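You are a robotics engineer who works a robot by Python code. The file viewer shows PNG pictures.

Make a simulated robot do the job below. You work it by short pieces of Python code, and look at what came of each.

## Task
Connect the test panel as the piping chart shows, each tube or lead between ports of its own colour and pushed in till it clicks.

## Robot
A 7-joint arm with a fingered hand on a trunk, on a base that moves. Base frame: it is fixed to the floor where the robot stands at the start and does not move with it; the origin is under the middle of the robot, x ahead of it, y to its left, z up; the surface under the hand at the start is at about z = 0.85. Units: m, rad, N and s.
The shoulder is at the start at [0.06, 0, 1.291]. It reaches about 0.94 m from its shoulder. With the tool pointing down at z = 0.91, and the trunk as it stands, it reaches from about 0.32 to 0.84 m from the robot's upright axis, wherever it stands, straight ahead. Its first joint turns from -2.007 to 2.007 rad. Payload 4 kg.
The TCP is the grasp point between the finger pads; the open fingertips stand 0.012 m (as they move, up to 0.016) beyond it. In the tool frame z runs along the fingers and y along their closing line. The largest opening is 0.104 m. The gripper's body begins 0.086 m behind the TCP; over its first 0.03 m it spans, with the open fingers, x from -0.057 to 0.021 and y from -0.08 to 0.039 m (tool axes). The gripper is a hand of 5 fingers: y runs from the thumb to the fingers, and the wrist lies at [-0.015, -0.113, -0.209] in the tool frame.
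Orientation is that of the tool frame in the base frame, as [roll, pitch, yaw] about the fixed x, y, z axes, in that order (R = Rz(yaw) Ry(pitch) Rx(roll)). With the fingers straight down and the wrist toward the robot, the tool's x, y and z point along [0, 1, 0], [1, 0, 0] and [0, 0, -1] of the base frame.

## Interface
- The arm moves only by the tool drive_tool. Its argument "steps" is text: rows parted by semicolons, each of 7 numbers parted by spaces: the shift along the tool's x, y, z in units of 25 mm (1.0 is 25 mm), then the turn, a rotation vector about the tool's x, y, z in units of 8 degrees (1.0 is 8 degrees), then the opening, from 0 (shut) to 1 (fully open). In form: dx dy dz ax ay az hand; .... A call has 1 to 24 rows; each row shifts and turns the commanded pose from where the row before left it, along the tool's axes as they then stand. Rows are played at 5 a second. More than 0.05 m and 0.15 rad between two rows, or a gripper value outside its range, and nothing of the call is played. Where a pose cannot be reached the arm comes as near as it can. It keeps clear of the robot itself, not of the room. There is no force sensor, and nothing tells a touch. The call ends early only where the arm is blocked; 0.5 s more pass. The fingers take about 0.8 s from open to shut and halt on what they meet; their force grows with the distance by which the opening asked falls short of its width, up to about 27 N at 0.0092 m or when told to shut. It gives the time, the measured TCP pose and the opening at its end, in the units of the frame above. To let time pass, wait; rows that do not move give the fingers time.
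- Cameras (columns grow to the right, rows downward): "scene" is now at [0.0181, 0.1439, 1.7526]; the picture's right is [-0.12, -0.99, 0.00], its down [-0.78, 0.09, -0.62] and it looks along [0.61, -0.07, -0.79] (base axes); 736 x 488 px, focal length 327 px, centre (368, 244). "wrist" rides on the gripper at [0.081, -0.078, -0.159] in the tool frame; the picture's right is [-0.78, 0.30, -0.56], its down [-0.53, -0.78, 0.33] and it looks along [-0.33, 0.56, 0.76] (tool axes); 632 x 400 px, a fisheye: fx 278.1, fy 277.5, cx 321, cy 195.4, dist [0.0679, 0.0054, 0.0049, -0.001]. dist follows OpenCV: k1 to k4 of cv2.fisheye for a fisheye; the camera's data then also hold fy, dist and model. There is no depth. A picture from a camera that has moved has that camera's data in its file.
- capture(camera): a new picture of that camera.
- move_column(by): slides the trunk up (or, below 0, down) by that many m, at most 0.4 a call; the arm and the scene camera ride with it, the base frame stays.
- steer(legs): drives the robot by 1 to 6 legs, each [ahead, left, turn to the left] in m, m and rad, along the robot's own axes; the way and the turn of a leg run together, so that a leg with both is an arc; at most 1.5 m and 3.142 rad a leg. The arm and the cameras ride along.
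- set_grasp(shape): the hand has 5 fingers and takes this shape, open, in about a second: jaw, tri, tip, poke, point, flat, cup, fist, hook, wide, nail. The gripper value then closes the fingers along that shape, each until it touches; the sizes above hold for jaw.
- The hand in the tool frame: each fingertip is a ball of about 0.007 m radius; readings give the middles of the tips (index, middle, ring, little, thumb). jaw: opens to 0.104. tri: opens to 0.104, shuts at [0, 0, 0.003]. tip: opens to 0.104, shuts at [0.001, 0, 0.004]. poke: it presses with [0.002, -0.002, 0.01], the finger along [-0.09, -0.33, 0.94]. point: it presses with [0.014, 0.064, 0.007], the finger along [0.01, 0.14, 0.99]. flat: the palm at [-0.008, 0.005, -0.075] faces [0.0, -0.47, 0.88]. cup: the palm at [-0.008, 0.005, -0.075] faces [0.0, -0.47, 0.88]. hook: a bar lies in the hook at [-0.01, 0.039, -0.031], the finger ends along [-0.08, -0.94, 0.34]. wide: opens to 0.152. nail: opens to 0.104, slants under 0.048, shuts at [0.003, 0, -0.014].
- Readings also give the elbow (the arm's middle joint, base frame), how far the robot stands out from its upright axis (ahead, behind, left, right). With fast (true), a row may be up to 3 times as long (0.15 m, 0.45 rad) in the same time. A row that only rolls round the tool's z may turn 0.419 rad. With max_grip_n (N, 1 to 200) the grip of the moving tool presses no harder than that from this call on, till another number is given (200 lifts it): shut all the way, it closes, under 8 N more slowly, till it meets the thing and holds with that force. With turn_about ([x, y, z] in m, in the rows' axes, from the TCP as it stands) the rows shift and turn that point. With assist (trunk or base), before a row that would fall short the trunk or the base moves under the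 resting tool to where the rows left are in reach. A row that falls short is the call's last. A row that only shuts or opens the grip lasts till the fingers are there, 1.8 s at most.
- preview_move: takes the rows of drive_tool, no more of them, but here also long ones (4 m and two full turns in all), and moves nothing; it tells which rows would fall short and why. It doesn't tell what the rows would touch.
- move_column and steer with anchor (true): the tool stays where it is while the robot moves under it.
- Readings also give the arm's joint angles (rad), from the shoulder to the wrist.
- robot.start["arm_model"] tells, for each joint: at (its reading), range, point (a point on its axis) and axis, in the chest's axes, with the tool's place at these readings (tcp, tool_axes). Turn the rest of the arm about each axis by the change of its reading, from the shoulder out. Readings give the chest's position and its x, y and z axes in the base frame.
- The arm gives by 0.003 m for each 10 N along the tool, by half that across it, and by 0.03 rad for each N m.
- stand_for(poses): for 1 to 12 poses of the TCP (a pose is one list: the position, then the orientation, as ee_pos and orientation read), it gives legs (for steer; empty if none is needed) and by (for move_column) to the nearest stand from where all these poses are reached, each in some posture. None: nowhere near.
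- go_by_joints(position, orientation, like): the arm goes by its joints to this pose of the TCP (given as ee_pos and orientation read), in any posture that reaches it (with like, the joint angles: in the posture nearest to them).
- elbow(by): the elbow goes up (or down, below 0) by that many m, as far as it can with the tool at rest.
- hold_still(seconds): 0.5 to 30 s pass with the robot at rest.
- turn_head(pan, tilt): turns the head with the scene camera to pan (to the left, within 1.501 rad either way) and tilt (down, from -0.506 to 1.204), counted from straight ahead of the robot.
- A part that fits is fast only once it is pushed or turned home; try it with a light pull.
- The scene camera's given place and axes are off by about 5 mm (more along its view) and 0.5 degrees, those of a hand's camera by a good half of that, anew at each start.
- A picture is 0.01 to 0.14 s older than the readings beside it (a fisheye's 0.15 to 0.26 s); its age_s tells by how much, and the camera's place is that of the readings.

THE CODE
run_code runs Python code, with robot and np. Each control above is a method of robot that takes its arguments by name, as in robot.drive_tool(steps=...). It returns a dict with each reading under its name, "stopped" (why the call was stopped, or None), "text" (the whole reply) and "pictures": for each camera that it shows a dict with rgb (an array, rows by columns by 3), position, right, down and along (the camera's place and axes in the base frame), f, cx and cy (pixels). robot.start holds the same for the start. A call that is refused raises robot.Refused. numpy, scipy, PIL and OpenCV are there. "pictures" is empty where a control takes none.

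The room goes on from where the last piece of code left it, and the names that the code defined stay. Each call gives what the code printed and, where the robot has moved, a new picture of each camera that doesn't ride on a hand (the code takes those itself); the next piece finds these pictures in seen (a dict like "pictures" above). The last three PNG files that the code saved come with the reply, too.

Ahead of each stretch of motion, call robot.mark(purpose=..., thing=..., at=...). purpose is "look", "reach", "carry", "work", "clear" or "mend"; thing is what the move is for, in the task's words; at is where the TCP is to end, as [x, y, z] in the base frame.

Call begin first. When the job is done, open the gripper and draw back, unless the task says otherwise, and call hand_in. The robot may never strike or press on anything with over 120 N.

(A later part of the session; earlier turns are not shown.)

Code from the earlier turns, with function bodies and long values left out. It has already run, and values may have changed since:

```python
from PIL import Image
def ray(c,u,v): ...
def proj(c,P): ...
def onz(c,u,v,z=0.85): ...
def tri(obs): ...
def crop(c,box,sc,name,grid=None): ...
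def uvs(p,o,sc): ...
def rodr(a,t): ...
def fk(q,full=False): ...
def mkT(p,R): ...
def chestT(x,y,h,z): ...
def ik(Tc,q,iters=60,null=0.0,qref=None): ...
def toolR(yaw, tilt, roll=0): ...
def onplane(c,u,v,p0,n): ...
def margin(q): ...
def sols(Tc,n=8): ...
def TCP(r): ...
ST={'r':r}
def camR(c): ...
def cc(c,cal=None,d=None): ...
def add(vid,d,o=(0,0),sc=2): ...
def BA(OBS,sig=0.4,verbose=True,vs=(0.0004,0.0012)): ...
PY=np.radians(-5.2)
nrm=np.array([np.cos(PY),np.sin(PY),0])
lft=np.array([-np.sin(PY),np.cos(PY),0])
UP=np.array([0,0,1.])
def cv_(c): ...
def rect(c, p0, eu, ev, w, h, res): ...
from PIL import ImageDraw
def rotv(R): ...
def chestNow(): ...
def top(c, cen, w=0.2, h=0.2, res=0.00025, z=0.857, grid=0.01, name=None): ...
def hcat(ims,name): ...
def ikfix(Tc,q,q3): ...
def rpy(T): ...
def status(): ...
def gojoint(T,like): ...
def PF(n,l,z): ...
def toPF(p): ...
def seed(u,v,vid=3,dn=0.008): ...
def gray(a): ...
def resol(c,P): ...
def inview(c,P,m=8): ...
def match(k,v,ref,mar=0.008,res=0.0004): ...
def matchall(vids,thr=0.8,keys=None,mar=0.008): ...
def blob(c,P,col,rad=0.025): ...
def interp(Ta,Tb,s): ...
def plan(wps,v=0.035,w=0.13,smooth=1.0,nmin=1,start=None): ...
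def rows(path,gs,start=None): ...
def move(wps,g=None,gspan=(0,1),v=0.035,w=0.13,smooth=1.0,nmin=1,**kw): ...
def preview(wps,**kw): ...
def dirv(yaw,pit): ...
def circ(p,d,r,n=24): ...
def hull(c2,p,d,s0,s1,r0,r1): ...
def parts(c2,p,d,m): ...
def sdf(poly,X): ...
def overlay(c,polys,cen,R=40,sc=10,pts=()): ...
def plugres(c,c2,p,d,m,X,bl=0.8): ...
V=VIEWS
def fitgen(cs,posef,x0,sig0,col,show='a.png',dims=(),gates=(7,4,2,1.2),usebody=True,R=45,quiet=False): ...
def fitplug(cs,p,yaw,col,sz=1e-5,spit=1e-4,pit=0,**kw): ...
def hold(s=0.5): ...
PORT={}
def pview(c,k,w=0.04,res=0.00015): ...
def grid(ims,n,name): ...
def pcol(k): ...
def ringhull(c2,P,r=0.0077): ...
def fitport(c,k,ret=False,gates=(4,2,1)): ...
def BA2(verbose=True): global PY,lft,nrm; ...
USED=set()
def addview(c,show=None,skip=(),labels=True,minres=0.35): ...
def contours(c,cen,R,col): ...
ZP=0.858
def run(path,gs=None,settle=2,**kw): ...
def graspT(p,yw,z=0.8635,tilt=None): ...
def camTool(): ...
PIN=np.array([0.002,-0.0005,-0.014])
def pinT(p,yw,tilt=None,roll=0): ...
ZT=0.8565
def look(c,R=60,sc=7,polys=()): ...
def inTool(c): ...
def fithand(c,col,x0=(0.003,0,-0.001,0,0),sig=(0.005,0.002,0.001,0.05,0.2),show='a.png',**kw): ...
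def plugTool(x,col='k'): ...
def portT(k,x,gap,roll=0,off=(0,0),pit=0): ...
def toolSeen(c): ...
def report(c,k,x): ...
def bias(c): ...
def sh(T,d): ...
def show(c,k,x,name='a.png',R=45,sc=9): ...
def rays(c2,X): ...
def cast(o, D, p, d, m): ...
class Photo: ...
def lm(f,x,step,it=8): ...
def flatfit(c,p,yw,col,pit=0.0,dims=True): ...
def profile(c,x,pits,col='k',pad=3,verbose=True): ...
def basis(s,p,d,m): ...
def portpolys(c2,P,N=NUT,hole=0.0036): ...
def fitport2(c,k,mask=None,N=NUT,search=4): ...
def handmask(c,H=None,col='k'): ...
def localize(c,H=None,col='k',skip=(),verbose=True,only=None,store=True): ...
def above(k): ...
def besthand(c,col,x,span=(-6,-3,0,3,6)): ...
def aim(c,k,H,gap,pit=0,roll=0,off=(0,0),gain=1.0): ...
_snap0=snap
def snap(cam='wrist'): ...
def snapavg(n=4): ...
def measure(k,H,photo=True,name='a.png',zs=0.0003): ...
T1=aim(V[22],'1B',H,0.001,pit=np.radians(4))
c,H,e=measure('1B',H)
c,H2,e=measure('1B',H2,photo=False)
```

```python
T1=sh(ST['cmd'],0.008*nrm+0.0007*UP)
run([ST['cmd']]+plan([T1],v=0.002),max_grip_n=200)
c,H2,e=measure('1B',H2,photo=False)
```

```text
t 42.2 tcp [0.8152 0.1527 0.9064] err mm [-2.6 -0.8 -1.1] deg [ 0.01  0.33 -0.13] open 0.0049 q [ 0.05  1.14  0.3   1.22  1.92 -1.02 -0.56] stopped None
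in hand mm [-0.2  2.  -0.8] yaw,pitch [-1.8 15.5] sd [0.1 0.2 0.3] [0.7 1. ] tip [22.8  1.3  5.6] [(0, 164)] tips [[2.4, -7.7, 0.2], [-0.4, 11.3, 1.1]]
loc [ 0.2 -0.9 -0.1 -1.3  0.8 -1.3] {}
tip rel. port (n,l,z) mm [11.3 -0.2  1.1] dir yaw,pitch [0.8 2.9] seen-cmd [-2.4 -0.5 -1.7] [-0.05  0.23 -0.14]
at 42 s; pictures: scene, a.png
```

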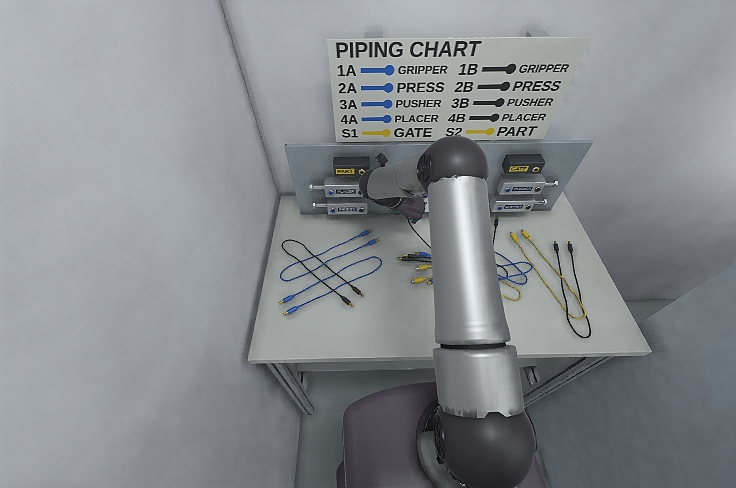

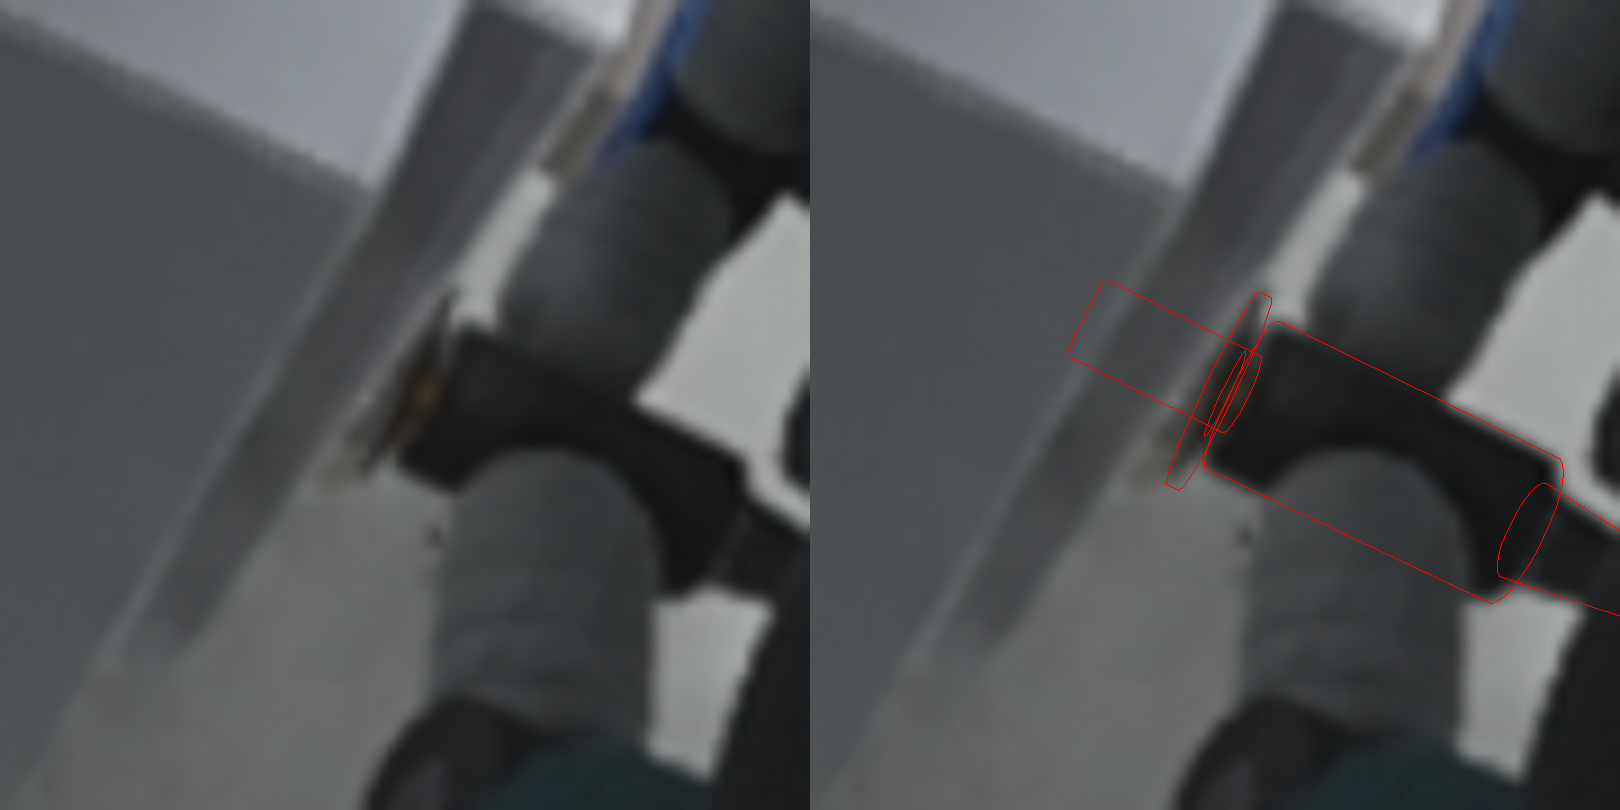

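```python
move([sh(ST['cmd'],0.003*nrm)],v=0.0015)
c,H2,e=measure('1B',H2,photo=False)
crop(c,(0,0,632,400),2,'b.png')
```

```text
t 44.1 tcp [0.817  0.1533 0.9059] err mm [-3.8  0.  -1.6] deg [ 0.01  0.33 -0.24] open 0.0048 q [ 0.05  1.14  0.3   1.22  1.92 -1.03 -0.56] stopped None
in hand mm [ 0.1  2.1 -0.7] yaw,pitch [-1.1 15.7] sd [0.1 0.2 0.3] [0.7 1.1] tip [23.1  1.6  5.8] [(0, 193)] tips [[2.4, -7.7, 0.2], [-0.9, 11.1, 0.2]]
loc [-0.8 -0.7  0.1 -0.   1.2 -0.6] {}
tip rel. port (n,l,z) mm [12.4  0.7  1.3] dir yaw,pitch [1.4 3.1] seen-cmd [-4.5  0.1 -1.7] [ 0.03  0.26 -0.24]
at 44 s; pictures: scene, a.png, b.png
```

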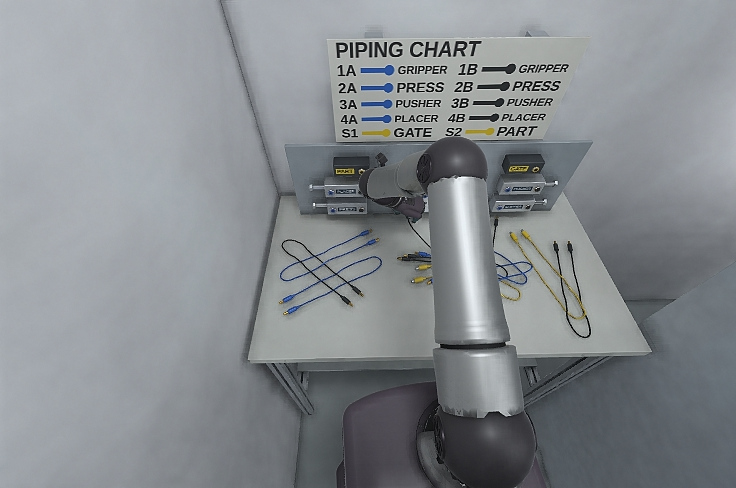

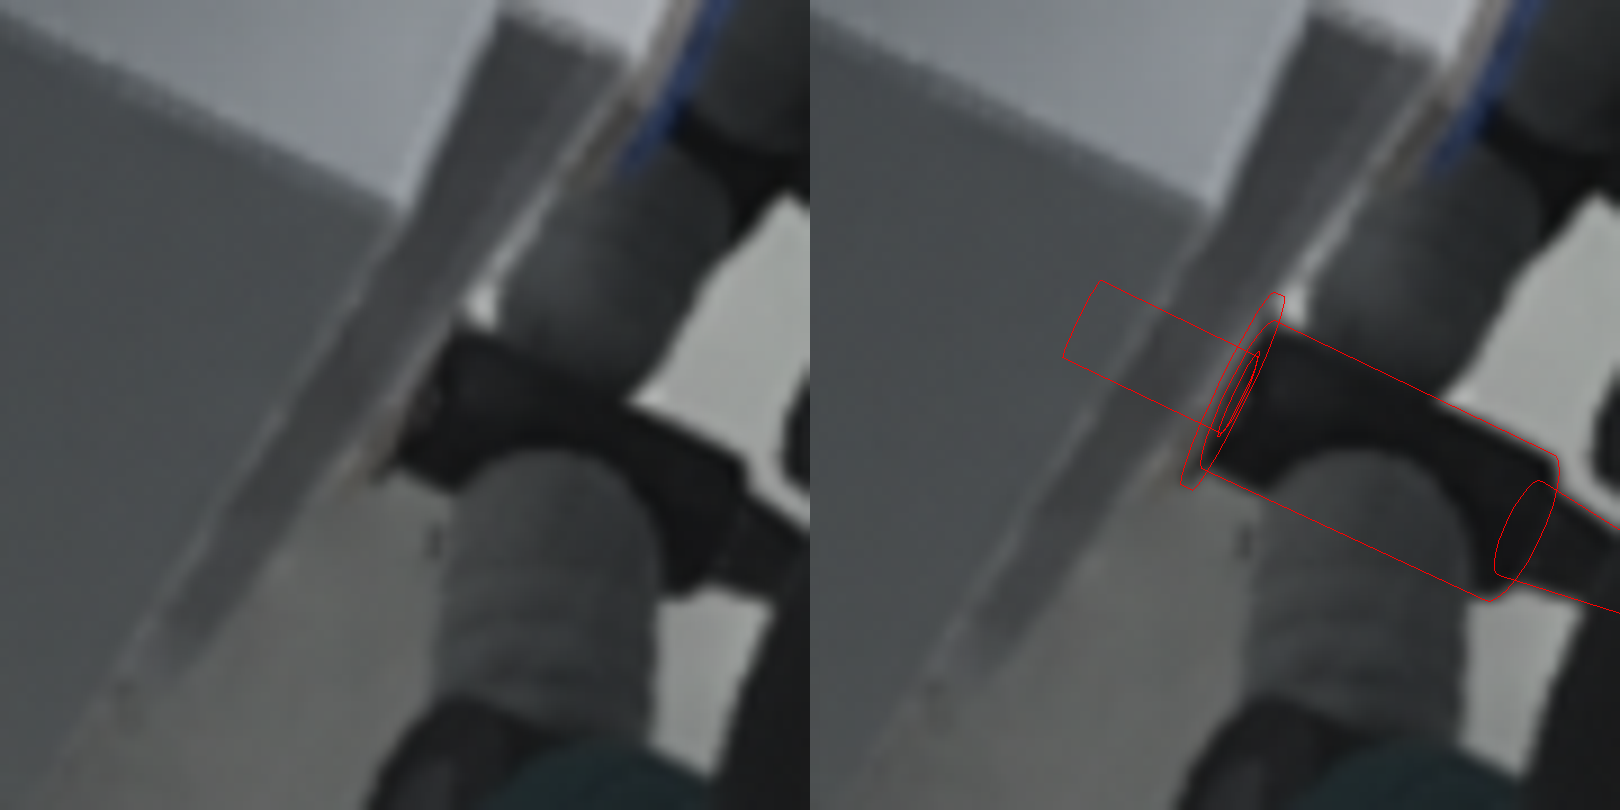

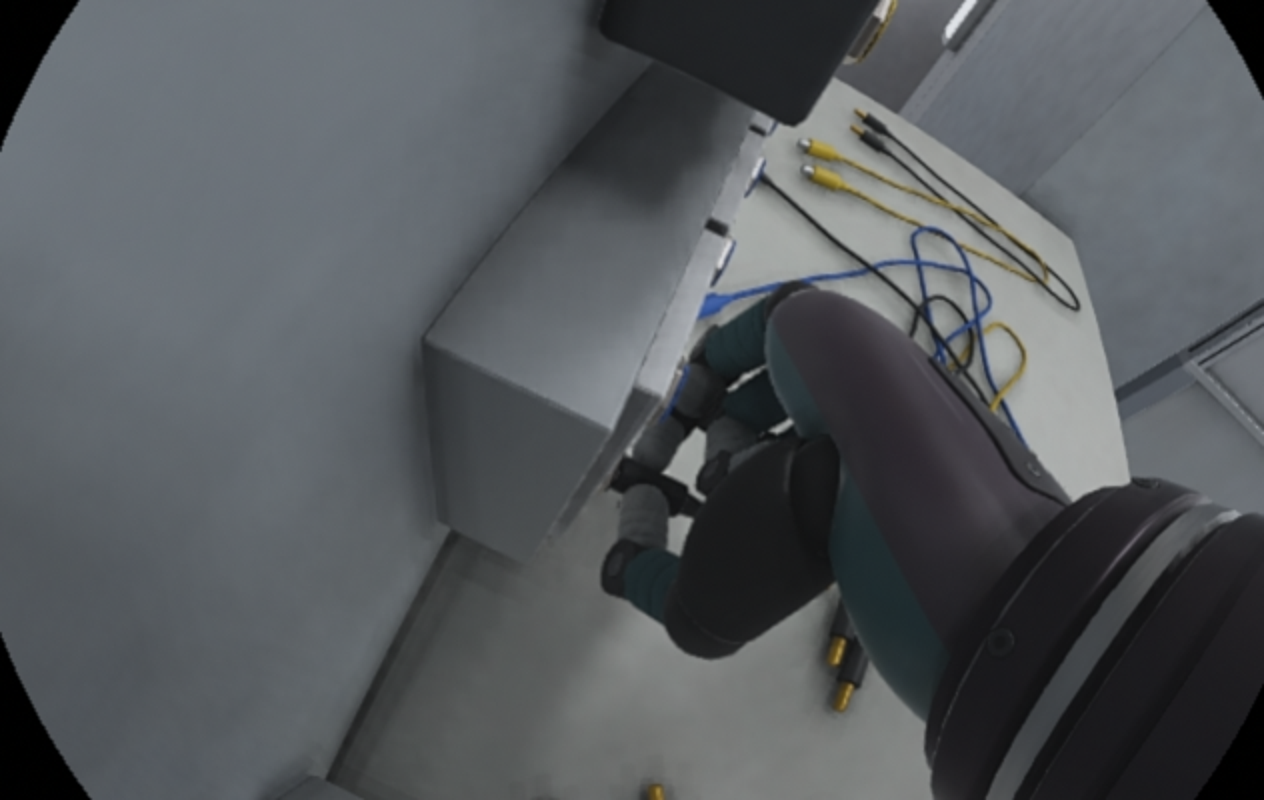

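```python
cin=c
move([sh(ST['cmd'],-0.009*nrm)],v=0.003)
c,H3,e=measure('1B',H2,photo=False)
```

```text
t 45.6 tcp [0.8142 0.1528 0.9078] err mm [ 2.4 -1.2  0.3] deg [ 0.    0.16 -0.13] open 0.0037 q [ 0.06  1.13  0.3   1.24  1.92 -1.02 -0.55] stopped None
in hand mm [ 1.1  2.2 -0.7] yaw,pitch [-1.4 15.9] sd [0.1 0.2 0.3] [0.7 1.1] tip [24.1  1.6  5.9] [(0, 165)] tips [[2.4, -7.7, 0.2], [0.5, 10.3, 1.5]]
loc [ 0.7 -0.6 -0.2 -0.9  1.1 -0. ] {}
tip rel. port (n,l,z) mm [12.   0.2  2.4] dir yaw,pitch [1.2 3.4] seen-cmd [ 3.1 -0.5 -0.4] [-0.02  0.1  -0.09]
at 46 s; pictures: scene, a.png
```

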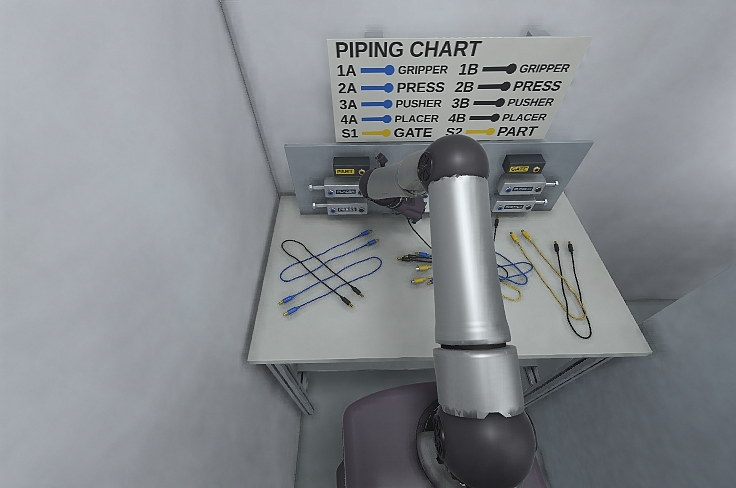

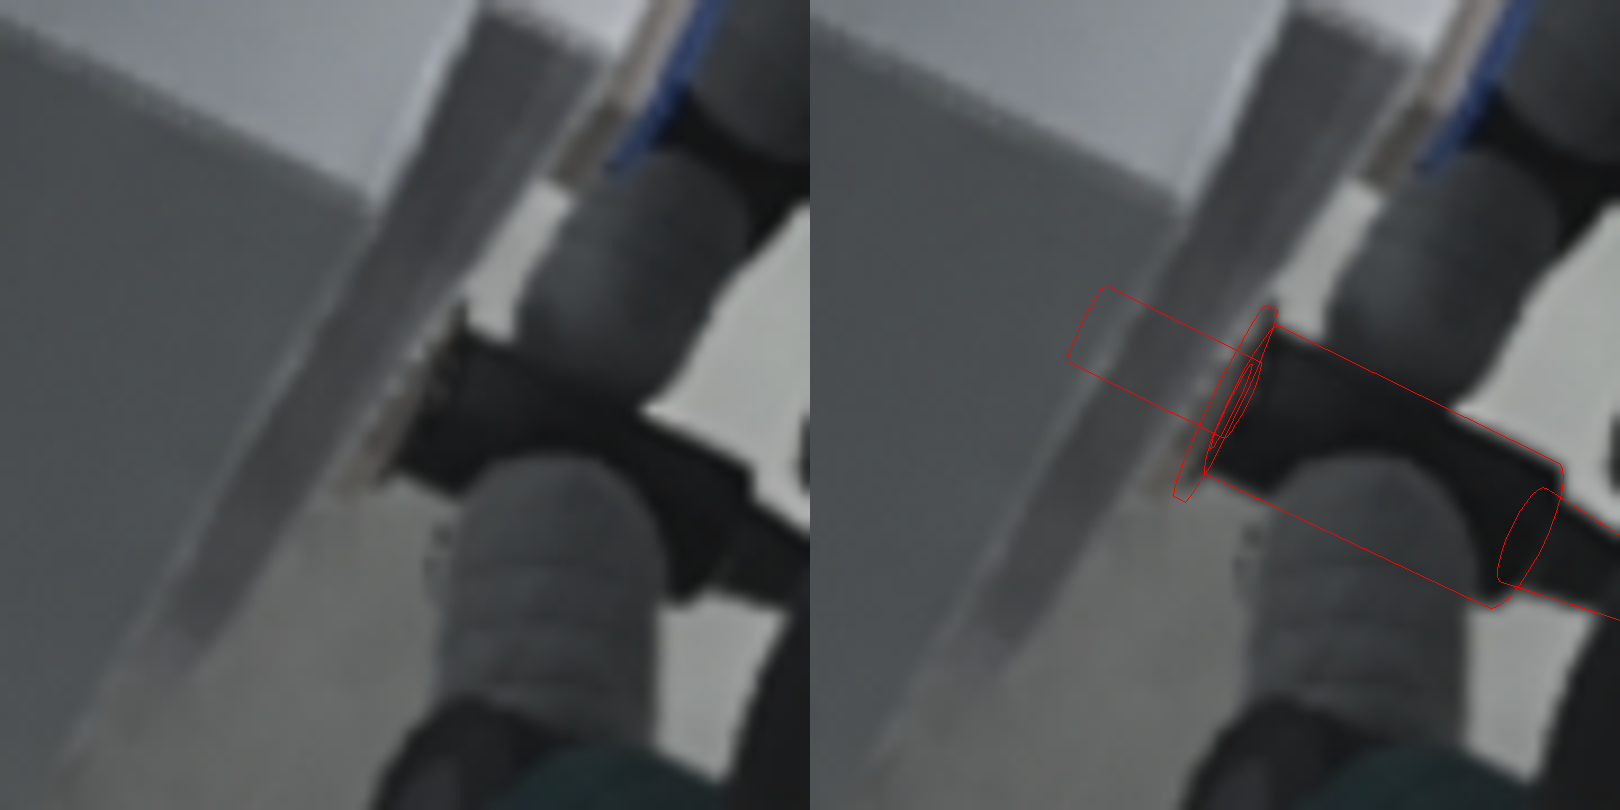

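```python
USED.add('1B')
def topPF(c,n=0.62,l=0.13,w=1.0,h=0.5,res=0.001,z=0.857,g=0.05):
    im=Image.fromarray(rect(c,PF(n,l,z),-lft,-nrm,w,h,res));d=ImageDraw.Draw(im,'RGBA')
    for a in np.arange(np.ceil((n-h/2)/g)*g,n+h/2,g):
        v=(n+h/2-a)/res;d.line([(0,v),(im.width,v)],fill=(255,0,0,45));d.text((2,v-10),'%.2f'%a,fill=(220,0,0))
    for a in np.arange(np.ceil((l-w/2)/g)*g,l+w/2,g):
        u=(l+w/2-a)/res;d.line([(u,0),(u,im.height)],fill=(255,0,0,45));d.text((u+2,2),'%.2f'%a,fill=(220,0,0))
    return im
sc_=snap('scene')
grid([topPF(V[19],res=0.0007),topPF(sc_,res=0.0007)],1,'a.png')
```

```text
at 46 s; pictures: a.png
```

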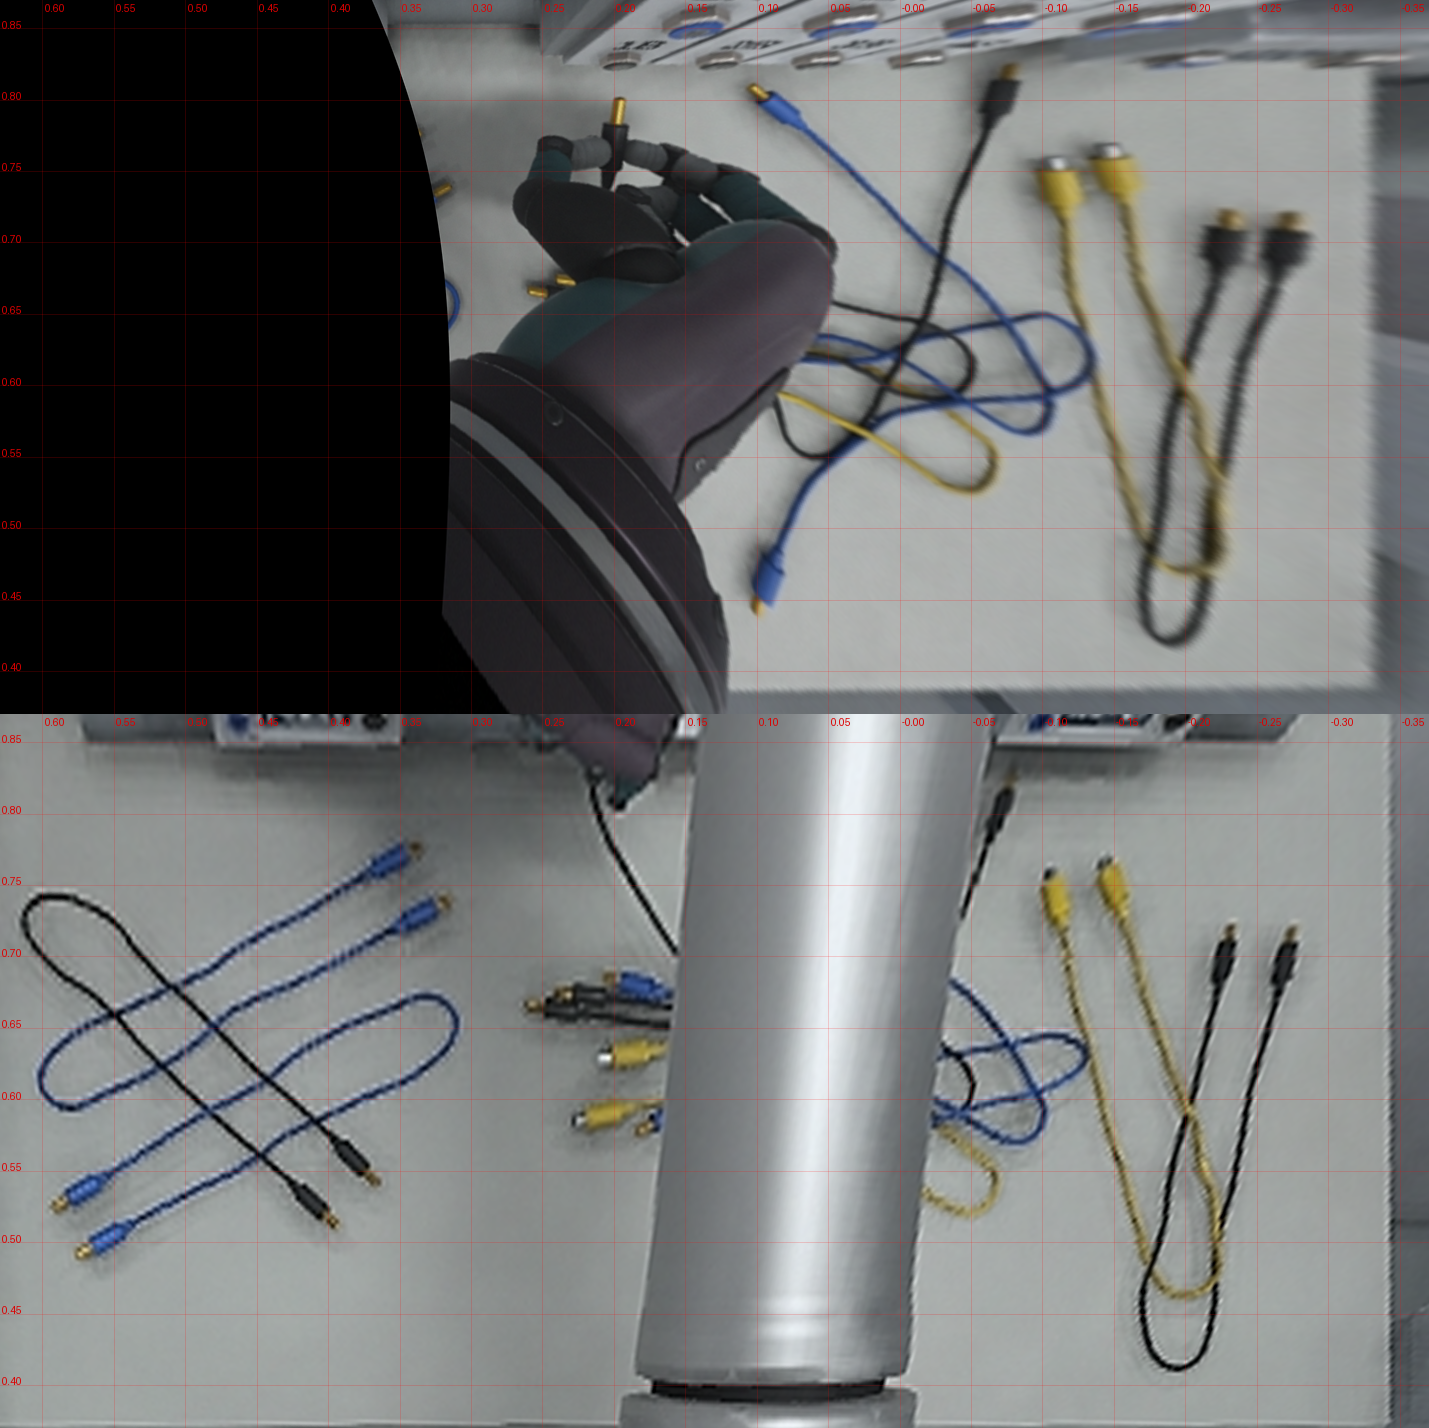

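```python
HS={'cam':((0.086,-0.085,-0.168),0.021),'stalk1':((0.065,-0.095,-0.185),0.009),'stalk2':((0.04,-0.1,-0.195),0.012),
'iDIP':((0.002,0.029,-0.019),0.0075),'iPIP':((0.003,0.049,-0.035),0.009),'iMCP':((0.006,0.04,-0.068),0.012),
'tIP':((0.002,-0.035,-0.023),0.009),'tMCP':((0.003,-0.045,-0.055),0.014),'tB':((0.005,-0.03,-0.085),0.019),
'p1':((0.002,0.018,-0.085),0.02),'p2':((-0.038,0.012,-0.085),0.02),'p3':((0.002,-0.02,-0.11),0.021),'p4':((-0.036,-0.02,-0.11),0.021),
'w1':((-0.015,-0.06,-0.139),0.04),'w2':((-0.015,-0.085,-0.172),0.043),'w3':((-0.015,-0.113,-0.209),0.052),
'mPIP':((-0.0095,0.03,-0.033),0.008),'rPIP':((-0.026,0.025,-0.038),0.008),'lPIP':((-0.04,0.018,-0.047),0.008)}
HC=np.array([v[0] for v in HS.values()]);HR=np.array([v[1] for v in HS.values()]);HN=list(HS)
BOX={'board':(0.873,1,-0.285,0.585,0.8,1.13),'chart':(0.858,1,-0.115,0.42,1.125,1.39),'valve':(0.8135,1,0.05,0.253,0.895,1.008),'vbase':(0.822,1,0.038,0.265,0.893,1.012),
'S':(0.8135,1,0.095,0.21,1.036,1.09),'GATE':(0.8135,1,-0.137,-0.038,1.047,1.087),'PART':(0.8135,1,0.342,0.441,1.047,1.087),
'PUSH':(0.8135,1,-0.171,-0.047,0.971,1.012),'GRIP':(0.8135,1,-0.171,-0.047,0.896,0.937),'PLAC':(0.8135,1,0.35,0.474,0.971,1.012),'PRES':(0.8135,1,0.35,0.474,0.896,0.937),
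'rodR':(0.83,0.86,-0.22,-0.17,0.905,1.003),'rodL':(0.83,0.86,0.474,0.525,0.905,1.003),'wall':(-1,2,0.64,2,0,3)}
def clear(T,q=None,table=False,n=3):
    P=HC@T[:3,:3].T+T[:3,3];R=HR;names=HN
    if q is not None:
        _,pts,_=fk(q,True);C=chestNow();E,W_=[(C@np.r_[pts[i],1])[:3] for i in(3,5)];ex=np.linspace(W_,E,6)[1:];P=np.r_[P,ex];R=np.r_[R,[0.05,0.05,0.055,0.06,0.07]];names=HN+['fa1','fa2','fa3','fa4','elbow']
    Q=np.c_[P@nrm,P@lft,P[:,2]];B=dict(BOX)
    for k in USED:
        a=toPF(PORT[k]);B['plug'+k]=(a[0]-0.034,a[0],a[1]-0.0055,a[1]+0.0055,a[2]-0.0055,a[2]+0.0055)
    if table:B['table']=(0.38,1,-0.33,0.64,0,0.85)
    out=[]
    for k,b in B.items():
        lo,hi=np.array(b[0::2]),np.array(b[1::2]);d=np.maximum(lo-Q,Q-hi);d=np.linalg.norm(np.maximum(d,0),axis=1)+np.minimum(d.max(1),0)-R;i=d.argmin();out.append((round(float(d[i])*1000),k,names[i]))
    return sorted(out)[:n]
def pathclear(path,n=3):
    return sorted({(c_[1],c_[2]):c_ for c_ in sorted((c_+(i,) for i,T in enumerate(path) for c_ in clear(T)),reverse=True)}.values())[:n]
print(clear(toolSeen(cin)))
p,yw,_=fitplug([V[19]],PF(0.802,-0.069,ZP),PY-np.radians(20),'k',gates=(5,3,2,1.2));print(toPF(p),np.degrees(yw-PY))
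for dy in(0,8,15):
    for tl in(30,33):print(dy,tl,clear(pinT(np.r_[p[:2],ZT]-0.004*dirv(yw,0),yw+np.radians(dy),np.radians(tl))))
```

```text
[(9, 'valve', 'iDIP'), (13, 'PART', 'cam'), (17, 'vbase', 'iDIP')]
plug [ 0.7928 -0.1373  0.858 ] yaw -25.6 pitch -0.0 sd mm [0.28 0.3  0.01] deg [1.4 0. ] [(27, 107)]
[ 0.8018 -0.0678  0.858 ] -20.63206316139485
0 30 [(10, 'vbase', 'cam'), (21, 'GRIP', 'tMCP'), (22, 'valve', 'cam')]
0 33 [(8, 'vbase', 'cam'), (19, 'valve', 'cam'), (22, 'GRIP', 'tMCP')]
8 30 [(9, 'vbase', 'cam'), (20, 'valve', 'cam'), (24, 'GRIP', 'tMCP')]
8 33 [(12, 'vbase', 'cam'), (19, 'valve', 'cam'), (25, 'GRIP', 'tMCP')]
15 30 [(13, 'vbase', 'cam'), (20, 'valve', 'cam'), (27, 'GRIP', 'tMCP')]
15 33 [(19, 'vbase', 'cam'), (23, 'valve', 'cam'), (28, 'GRIP', 'tMCP')]
at 46 s; pictures: a.png
```

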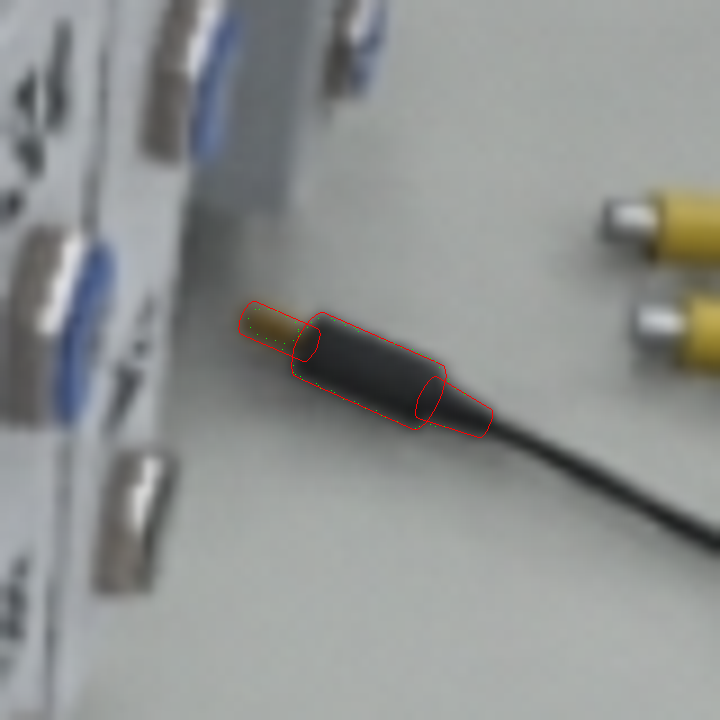

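```python
GO=0.23
def pinpos(T): return T[:3,:3]@PIN+T[:3,3]
def release_to(wps,g=GO,v=0.035,up=0.05,back=0.03,check=True,settle=2,**kw):
    T0_=ST['cmd'];Ta=sh(T0_,-0.012*nrm+0.015*UP);Tb=sh(T0_,-back*nrm+up*UP)
    p=plan([Ta,Tb]+wps,v=v,smooth=0.8,**kw)
    print('clear',pathclear(p))
    return [T0_]+p,[0.2]+[g]*len(p)
pg=np.r_[p[:2],ZT]-0.004*dirv(yw,0);Tg=pinT(pg,yw+np.radians(3));Th=sh(Tg,0.028*UP-0.018*dirv(yw,0))
Tm=sh(Tg,0.09*UP-0.06*nrm+0.05*lft)
P_,G_=release_to([Tm,Th])
robot.mark(purpose='clear',thing='black tube plug in 1B',at=P_[3][:3,3].tolist())
run(P_[:1],G_[:1],settle=0)
robot.mark(purpose='reach',thing='other plug of the black tube',at=Tg[:3,3].tolist())
run(P_[1:],G_[1:])
c=snap();localize(c);crop(c,(0,0,632,400),2,'b.png')
p,yw,_=fitplug([c],p,yw,'k');print(toPF(p),np.degrees(yw-PY))
```

```text
clear [(18, 'PART', 'cam', 0), (22, 'plug1B', 'iDIP', 0), (22, 'valve', 'iDIP', 0)]
t 47.0 tcp [0.812  0.1536 0.9077] err mm [ 0.2 -0.4  0.2] deg [-0.11  0.17 -0.22] open 0.0216 q [ 0.05  1.13  0.3   1.24  1.92 -1.02 -0.55] stopped None
t 50.7 tcp [ 0.7751 -0.1308  0.8712] err mm [-2.6 -0.5 -0.2] deg [0.2  0.02 0.09] open 0.0237 q [ 0.37  1.22  0.07  1.2   1.79 -0.74 -0.29] stopped None
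loc [ 0.6 -0.2  0.6 -0.2  0.5 -0.9] {}
plug [ 0.7927 -0.1387  0.858 ] yaw -24.2 pitch 0.0 sd mm [0.09 0.06 0.01] deg [0.3 0. ] [(34, 229)]
[ 0.8017 -0.0692  0.858 ] -19.251044951604197
at 51 s; pictures: scene, b.png, a.png
```

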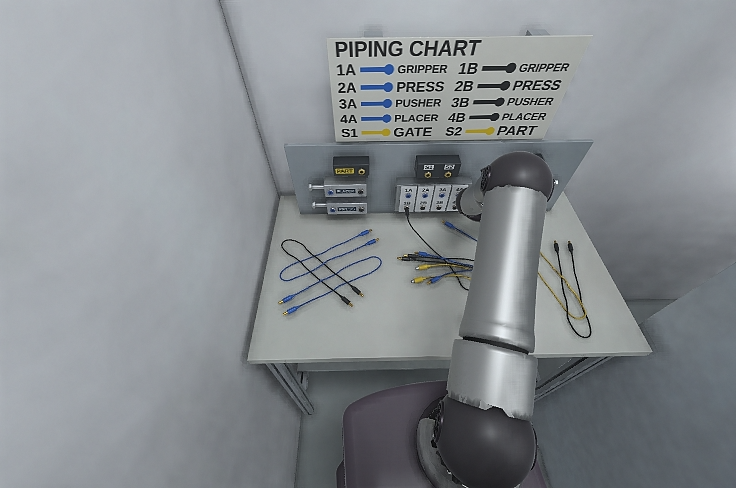

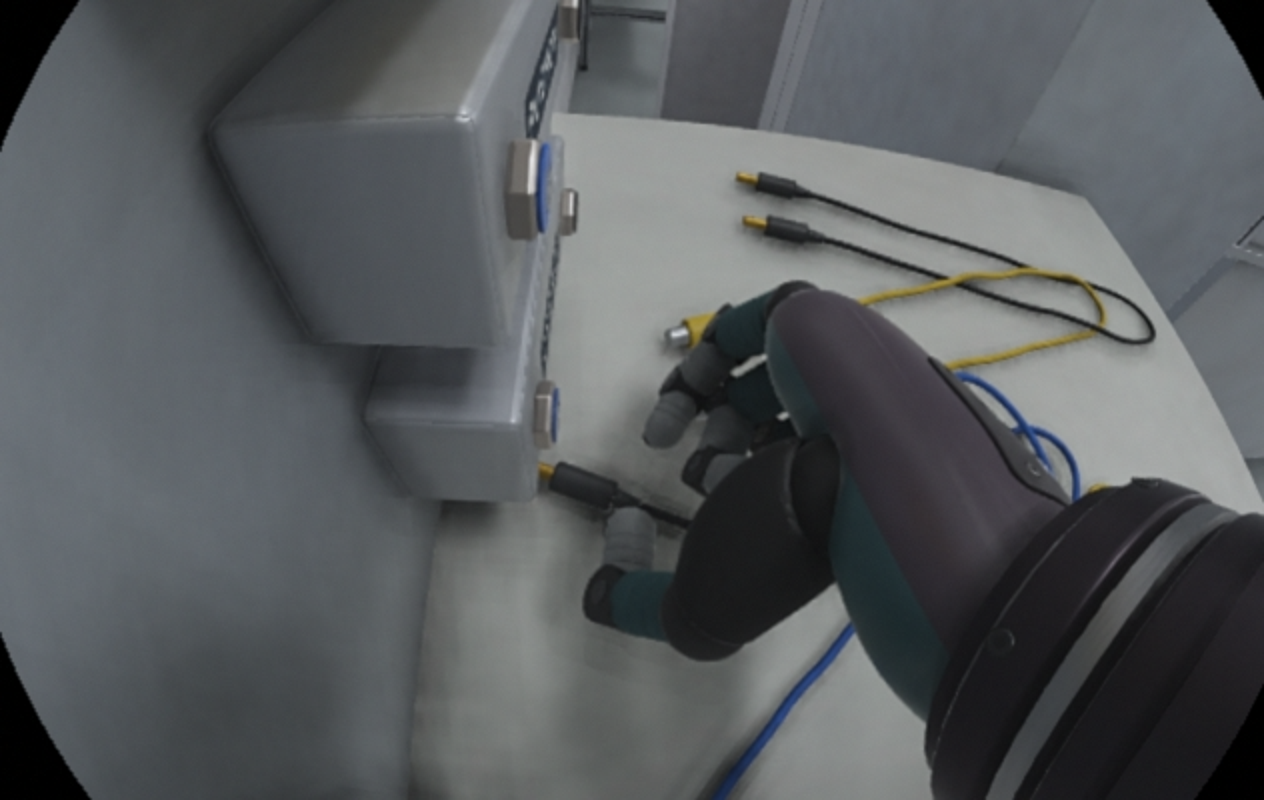

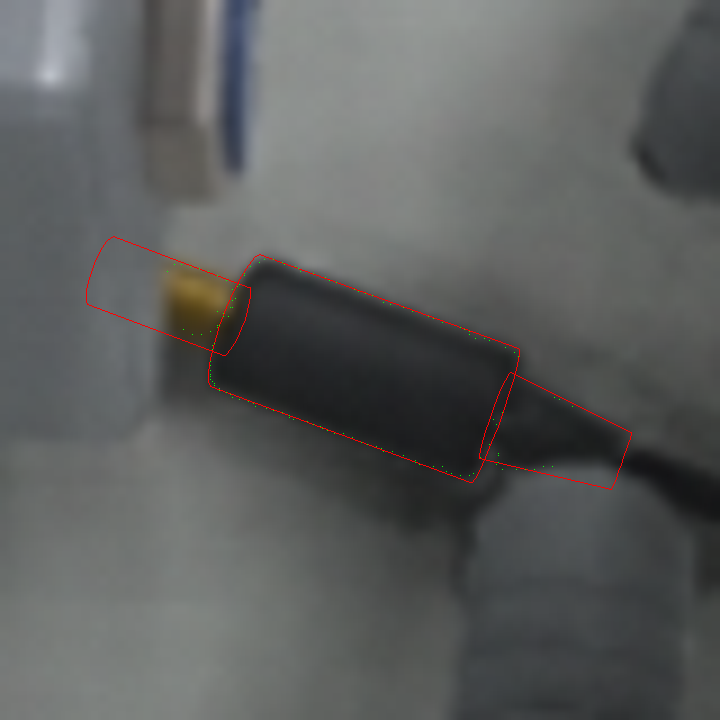

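```python
def grasp(p,yw,c,back=0.004,side=0.0,dyaw=0.0,zt=None,via=None,force=5):
    b=(toolSeen(c)[:3,3]-c['cmd'][:3,3])*0.7;b[2]=0
    pg=np.r_[p[:2],ZT if zt is None else zt]-back*dirv(yw,0)+side*dirv(yw+np.pi/2,0);Tg=sh(pinT(pg,yw+dyaw),-b)
    path=plan([sh(Tg,0.014*UP),Tg],v=0.011,smooth=0.6);print('clear',pathclear(path))
    run(path,settle=1);c1=snap();print(ST['r']['fingertips'][0],ST['r']['fingertips'][4])
    return Tg,c1
def shut(force=5):
    run([ST['cmd']],[0.0],settle=0,max_grip_n=force);print(ST['r']['fingertips'][0],ST['r']['fingertips'][4])
Tg,c1=grasp(p,yw,c)
look(c1,70,7).save('a.png')
```

```text
clear [(11, 'vbase', 'cam', 4), (16, 'GRIP', 'tIP', 1), (19, 'GRIP', 'tMCP', 3)]
t 52.6 tcp [ 0.7943 -0.1387  0.844 ] err mm [-0.5  0.9  0.6] deg [-0.13  0.16  0.07] open 0.0238 q [ 0.37  1.34  0.09  1.04  1.83 -0.79 -0.34] stopped None
[0.0027, 0.019, -0.0142] [0.0026, -0.0196, -0.0152]
at 53 s; pictures: scene, a.png
```

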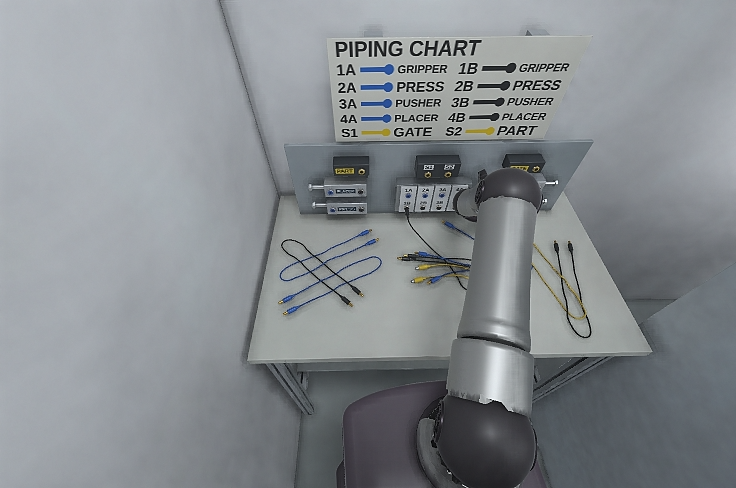

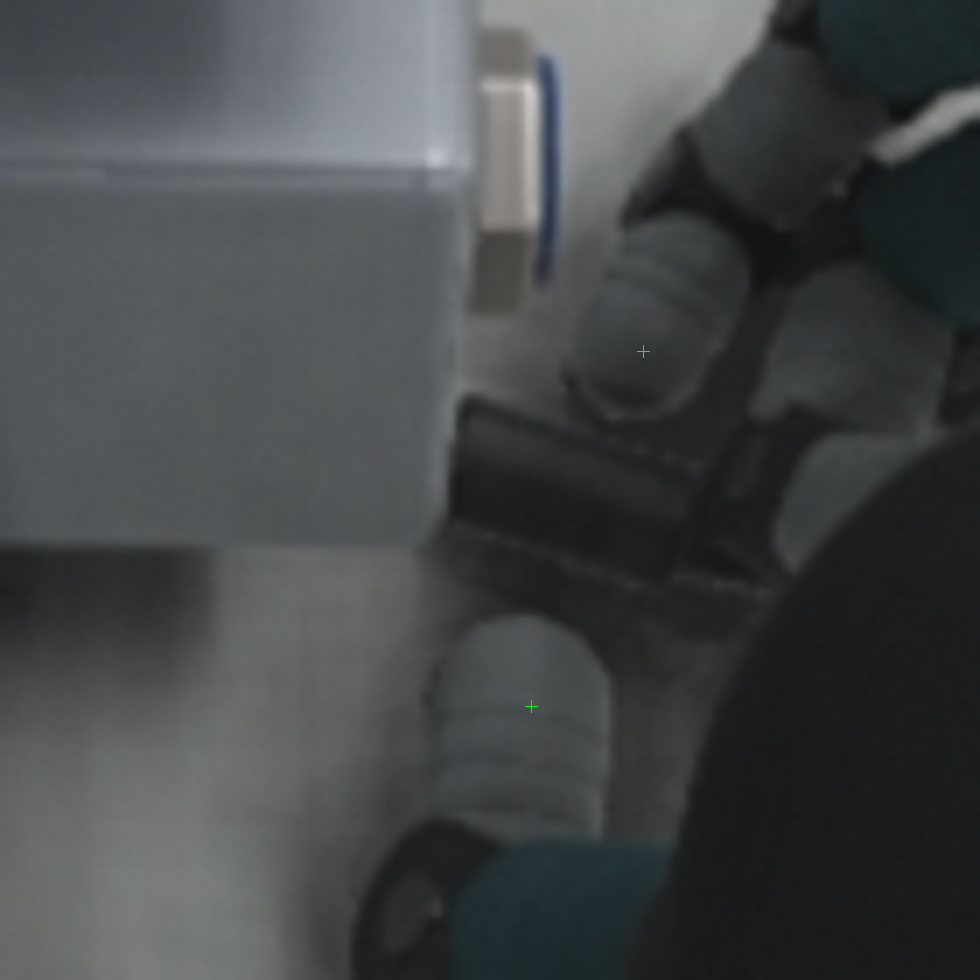

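```python
shut()
H=np.array([0.0038,0.0017,-0.0008,np.radians(4),np.radians(2)])
k='GRIPb';Tq=portT(k,H,0.016,roll=np.radians(15))
Ta=sh(Tg,0.012*UP-0.008*nrm);Tb=sh(interp(Tg,Tq,0.4),-0.03*nrm+0.008*UP)
path=plan([Ta,Tb,Tq],v=0.018,smooth=0.8);print(pathclear(path),len(path))
robot.mark(purpose='carry',thing='black tube plug to GRIPPER',at=Tq[:3,3].tolist())
run(path)
c,H,e=measure(k,H)
```

```text
t 53.4 tcp [ 0.7942 -0.1388  0.8437] err mm [-0.6  0.8  0.3] deg [-0.22  0.2   0.07] open 0.0105 q [ 0.37  1.34  0.09  1.03  1.83 -0.79 -0.34] stopped None
[0.0029, 0.0104, -0.0139] [0.0024, -0.0145, -0.0146]
[(13, 'GATE', 'cam', 2), (15, 'vbase', 'cam', 0), (19, 'GRIP', 'tIP', 1)] 9
t 56.5 tcp [ 0.7549 -0.2175  0.9038] err mm [ 1.4  0.4 -0.6] deg [ 0.22 -0.17 -0.13] open 0.0066 q [ 0.83  1.18  0.4   1.15  1.99 -0.53 -1.03] stopped None
in hand mm [ 3.5  1.6 -0.6] yaw,pitch [5.6 6.9] sd [0.1 0.2 0.3] [0.6 1.1] tip [27.1  3.9  2.3] [(102, 155)] tips [[1.3, -10.4, -0.1], [0.1, 11.9, 1.6]]
photo {1: 9.0, 4: 0.0, 7: 10.0, 10: 27.0, 13: 66.0} -> mm [ 3.6  1.6 -0.6] yaw,pitch [4.9 4.3]
loc [-0.5  0.6  0.8 -2.   1.2 -1.2] {'PUSHb': [-0.0, 0.2], 'GRIPb': [0.1, -0.2]}
tip rel. port (n,l,z) mm [-16.6   1.7   0.5] dir yaw,pitch [0.2 2.6] seen-cmd [-0.4  1.8 -0.7] [ 0.18 -0.11 -0.14]
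at 57 s; pictures: scene, a.png
```

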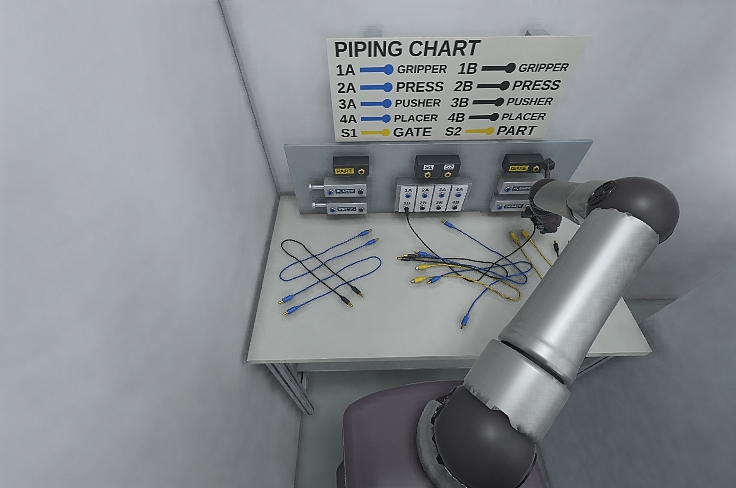

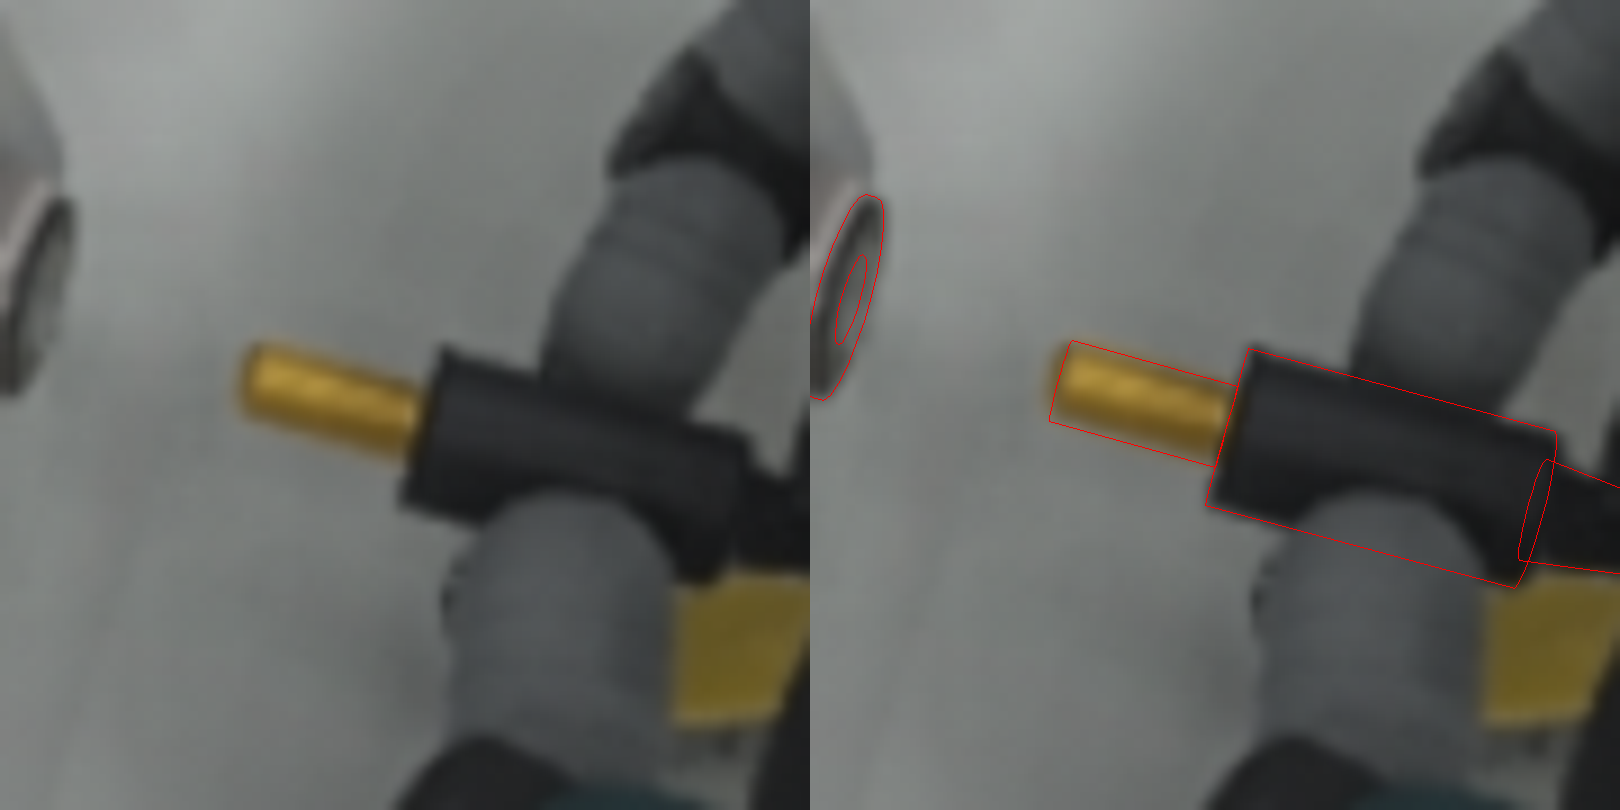

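```python
for ro in(0,15,25,35):print(ro,clear(portT(k,H,-0.018,np.radians(ro))))
ROLL=np.radians(20)
T1=aim(c,k,H,0.0015,roll=ROLL,pit=np.radians(1))
robot.mark(purpose='work',thing='black tube plug into GRIPPER',at=T1[:3,3].tolist())
move([T1],v=0.006,w=0.04)
c,H,e=measure(k,H)
```

```text
0 [(-16, 'GATE', 'cam'), (6, 'GRIP', 'tIP'), (18, 'PUSH', 'tMCP')]
15 [(0, 'GATE', 'cam'), (6, 'GRIP', 'tIP'), (14, 'PUSH', 'tMCP')]
25 [(6, 'GRIP', 'tIP'), (7, 'GATE', 'cam'), (13, 'PUSH', 'tMCP')]
35 [(8, 'GRIP', 'tIP'), (13, 'PUSH', 'tMCP'), (28, 'rodR', 'iDIP')]
t 57.9 tcp [ 0.7675 -0.2182  0.9053] err mm [-0.3  1.4  0.7] deg [ 0.03  0.   -0.01] open 0.0066 q [ 0.87  1.25  0.53  1.01  2.1  -0.65 -1.23] stopped None
in hand mm [ 3.5  1.5 -0.7] yaw,pitch [3.  2.5] sd [0.2 0.1 0.3] [0.9 1.9] tip [27.3  2.7  0.3] [(99, 165)] tips [[1.3, -10.4, -0.1], [0.1, 11.9, 1.6]]
photo {-4: 33.0, -1: 13.0, 2: 0.0, 5: 1.0, 8: 34.0} -> mm [ 3.5  1.5 -0.7] yaw,pitch [4.  2.7]
loc [ 1.9  1.1 -0.1 -0.1  1.8 -0.2] {'PUSHb': [-0.0, 0.3], 'GRIPb': [0.1, -0.3]}
tip rel. port (n,l,z) mm [-2.   0.2 -0.1] dir yaw,pitch [-0.3 -0.9] seen-cmd [-0.3  2.   0.1] [-0.    0.09  0.  ]
at 58 s; pictures: scene, a.png
```

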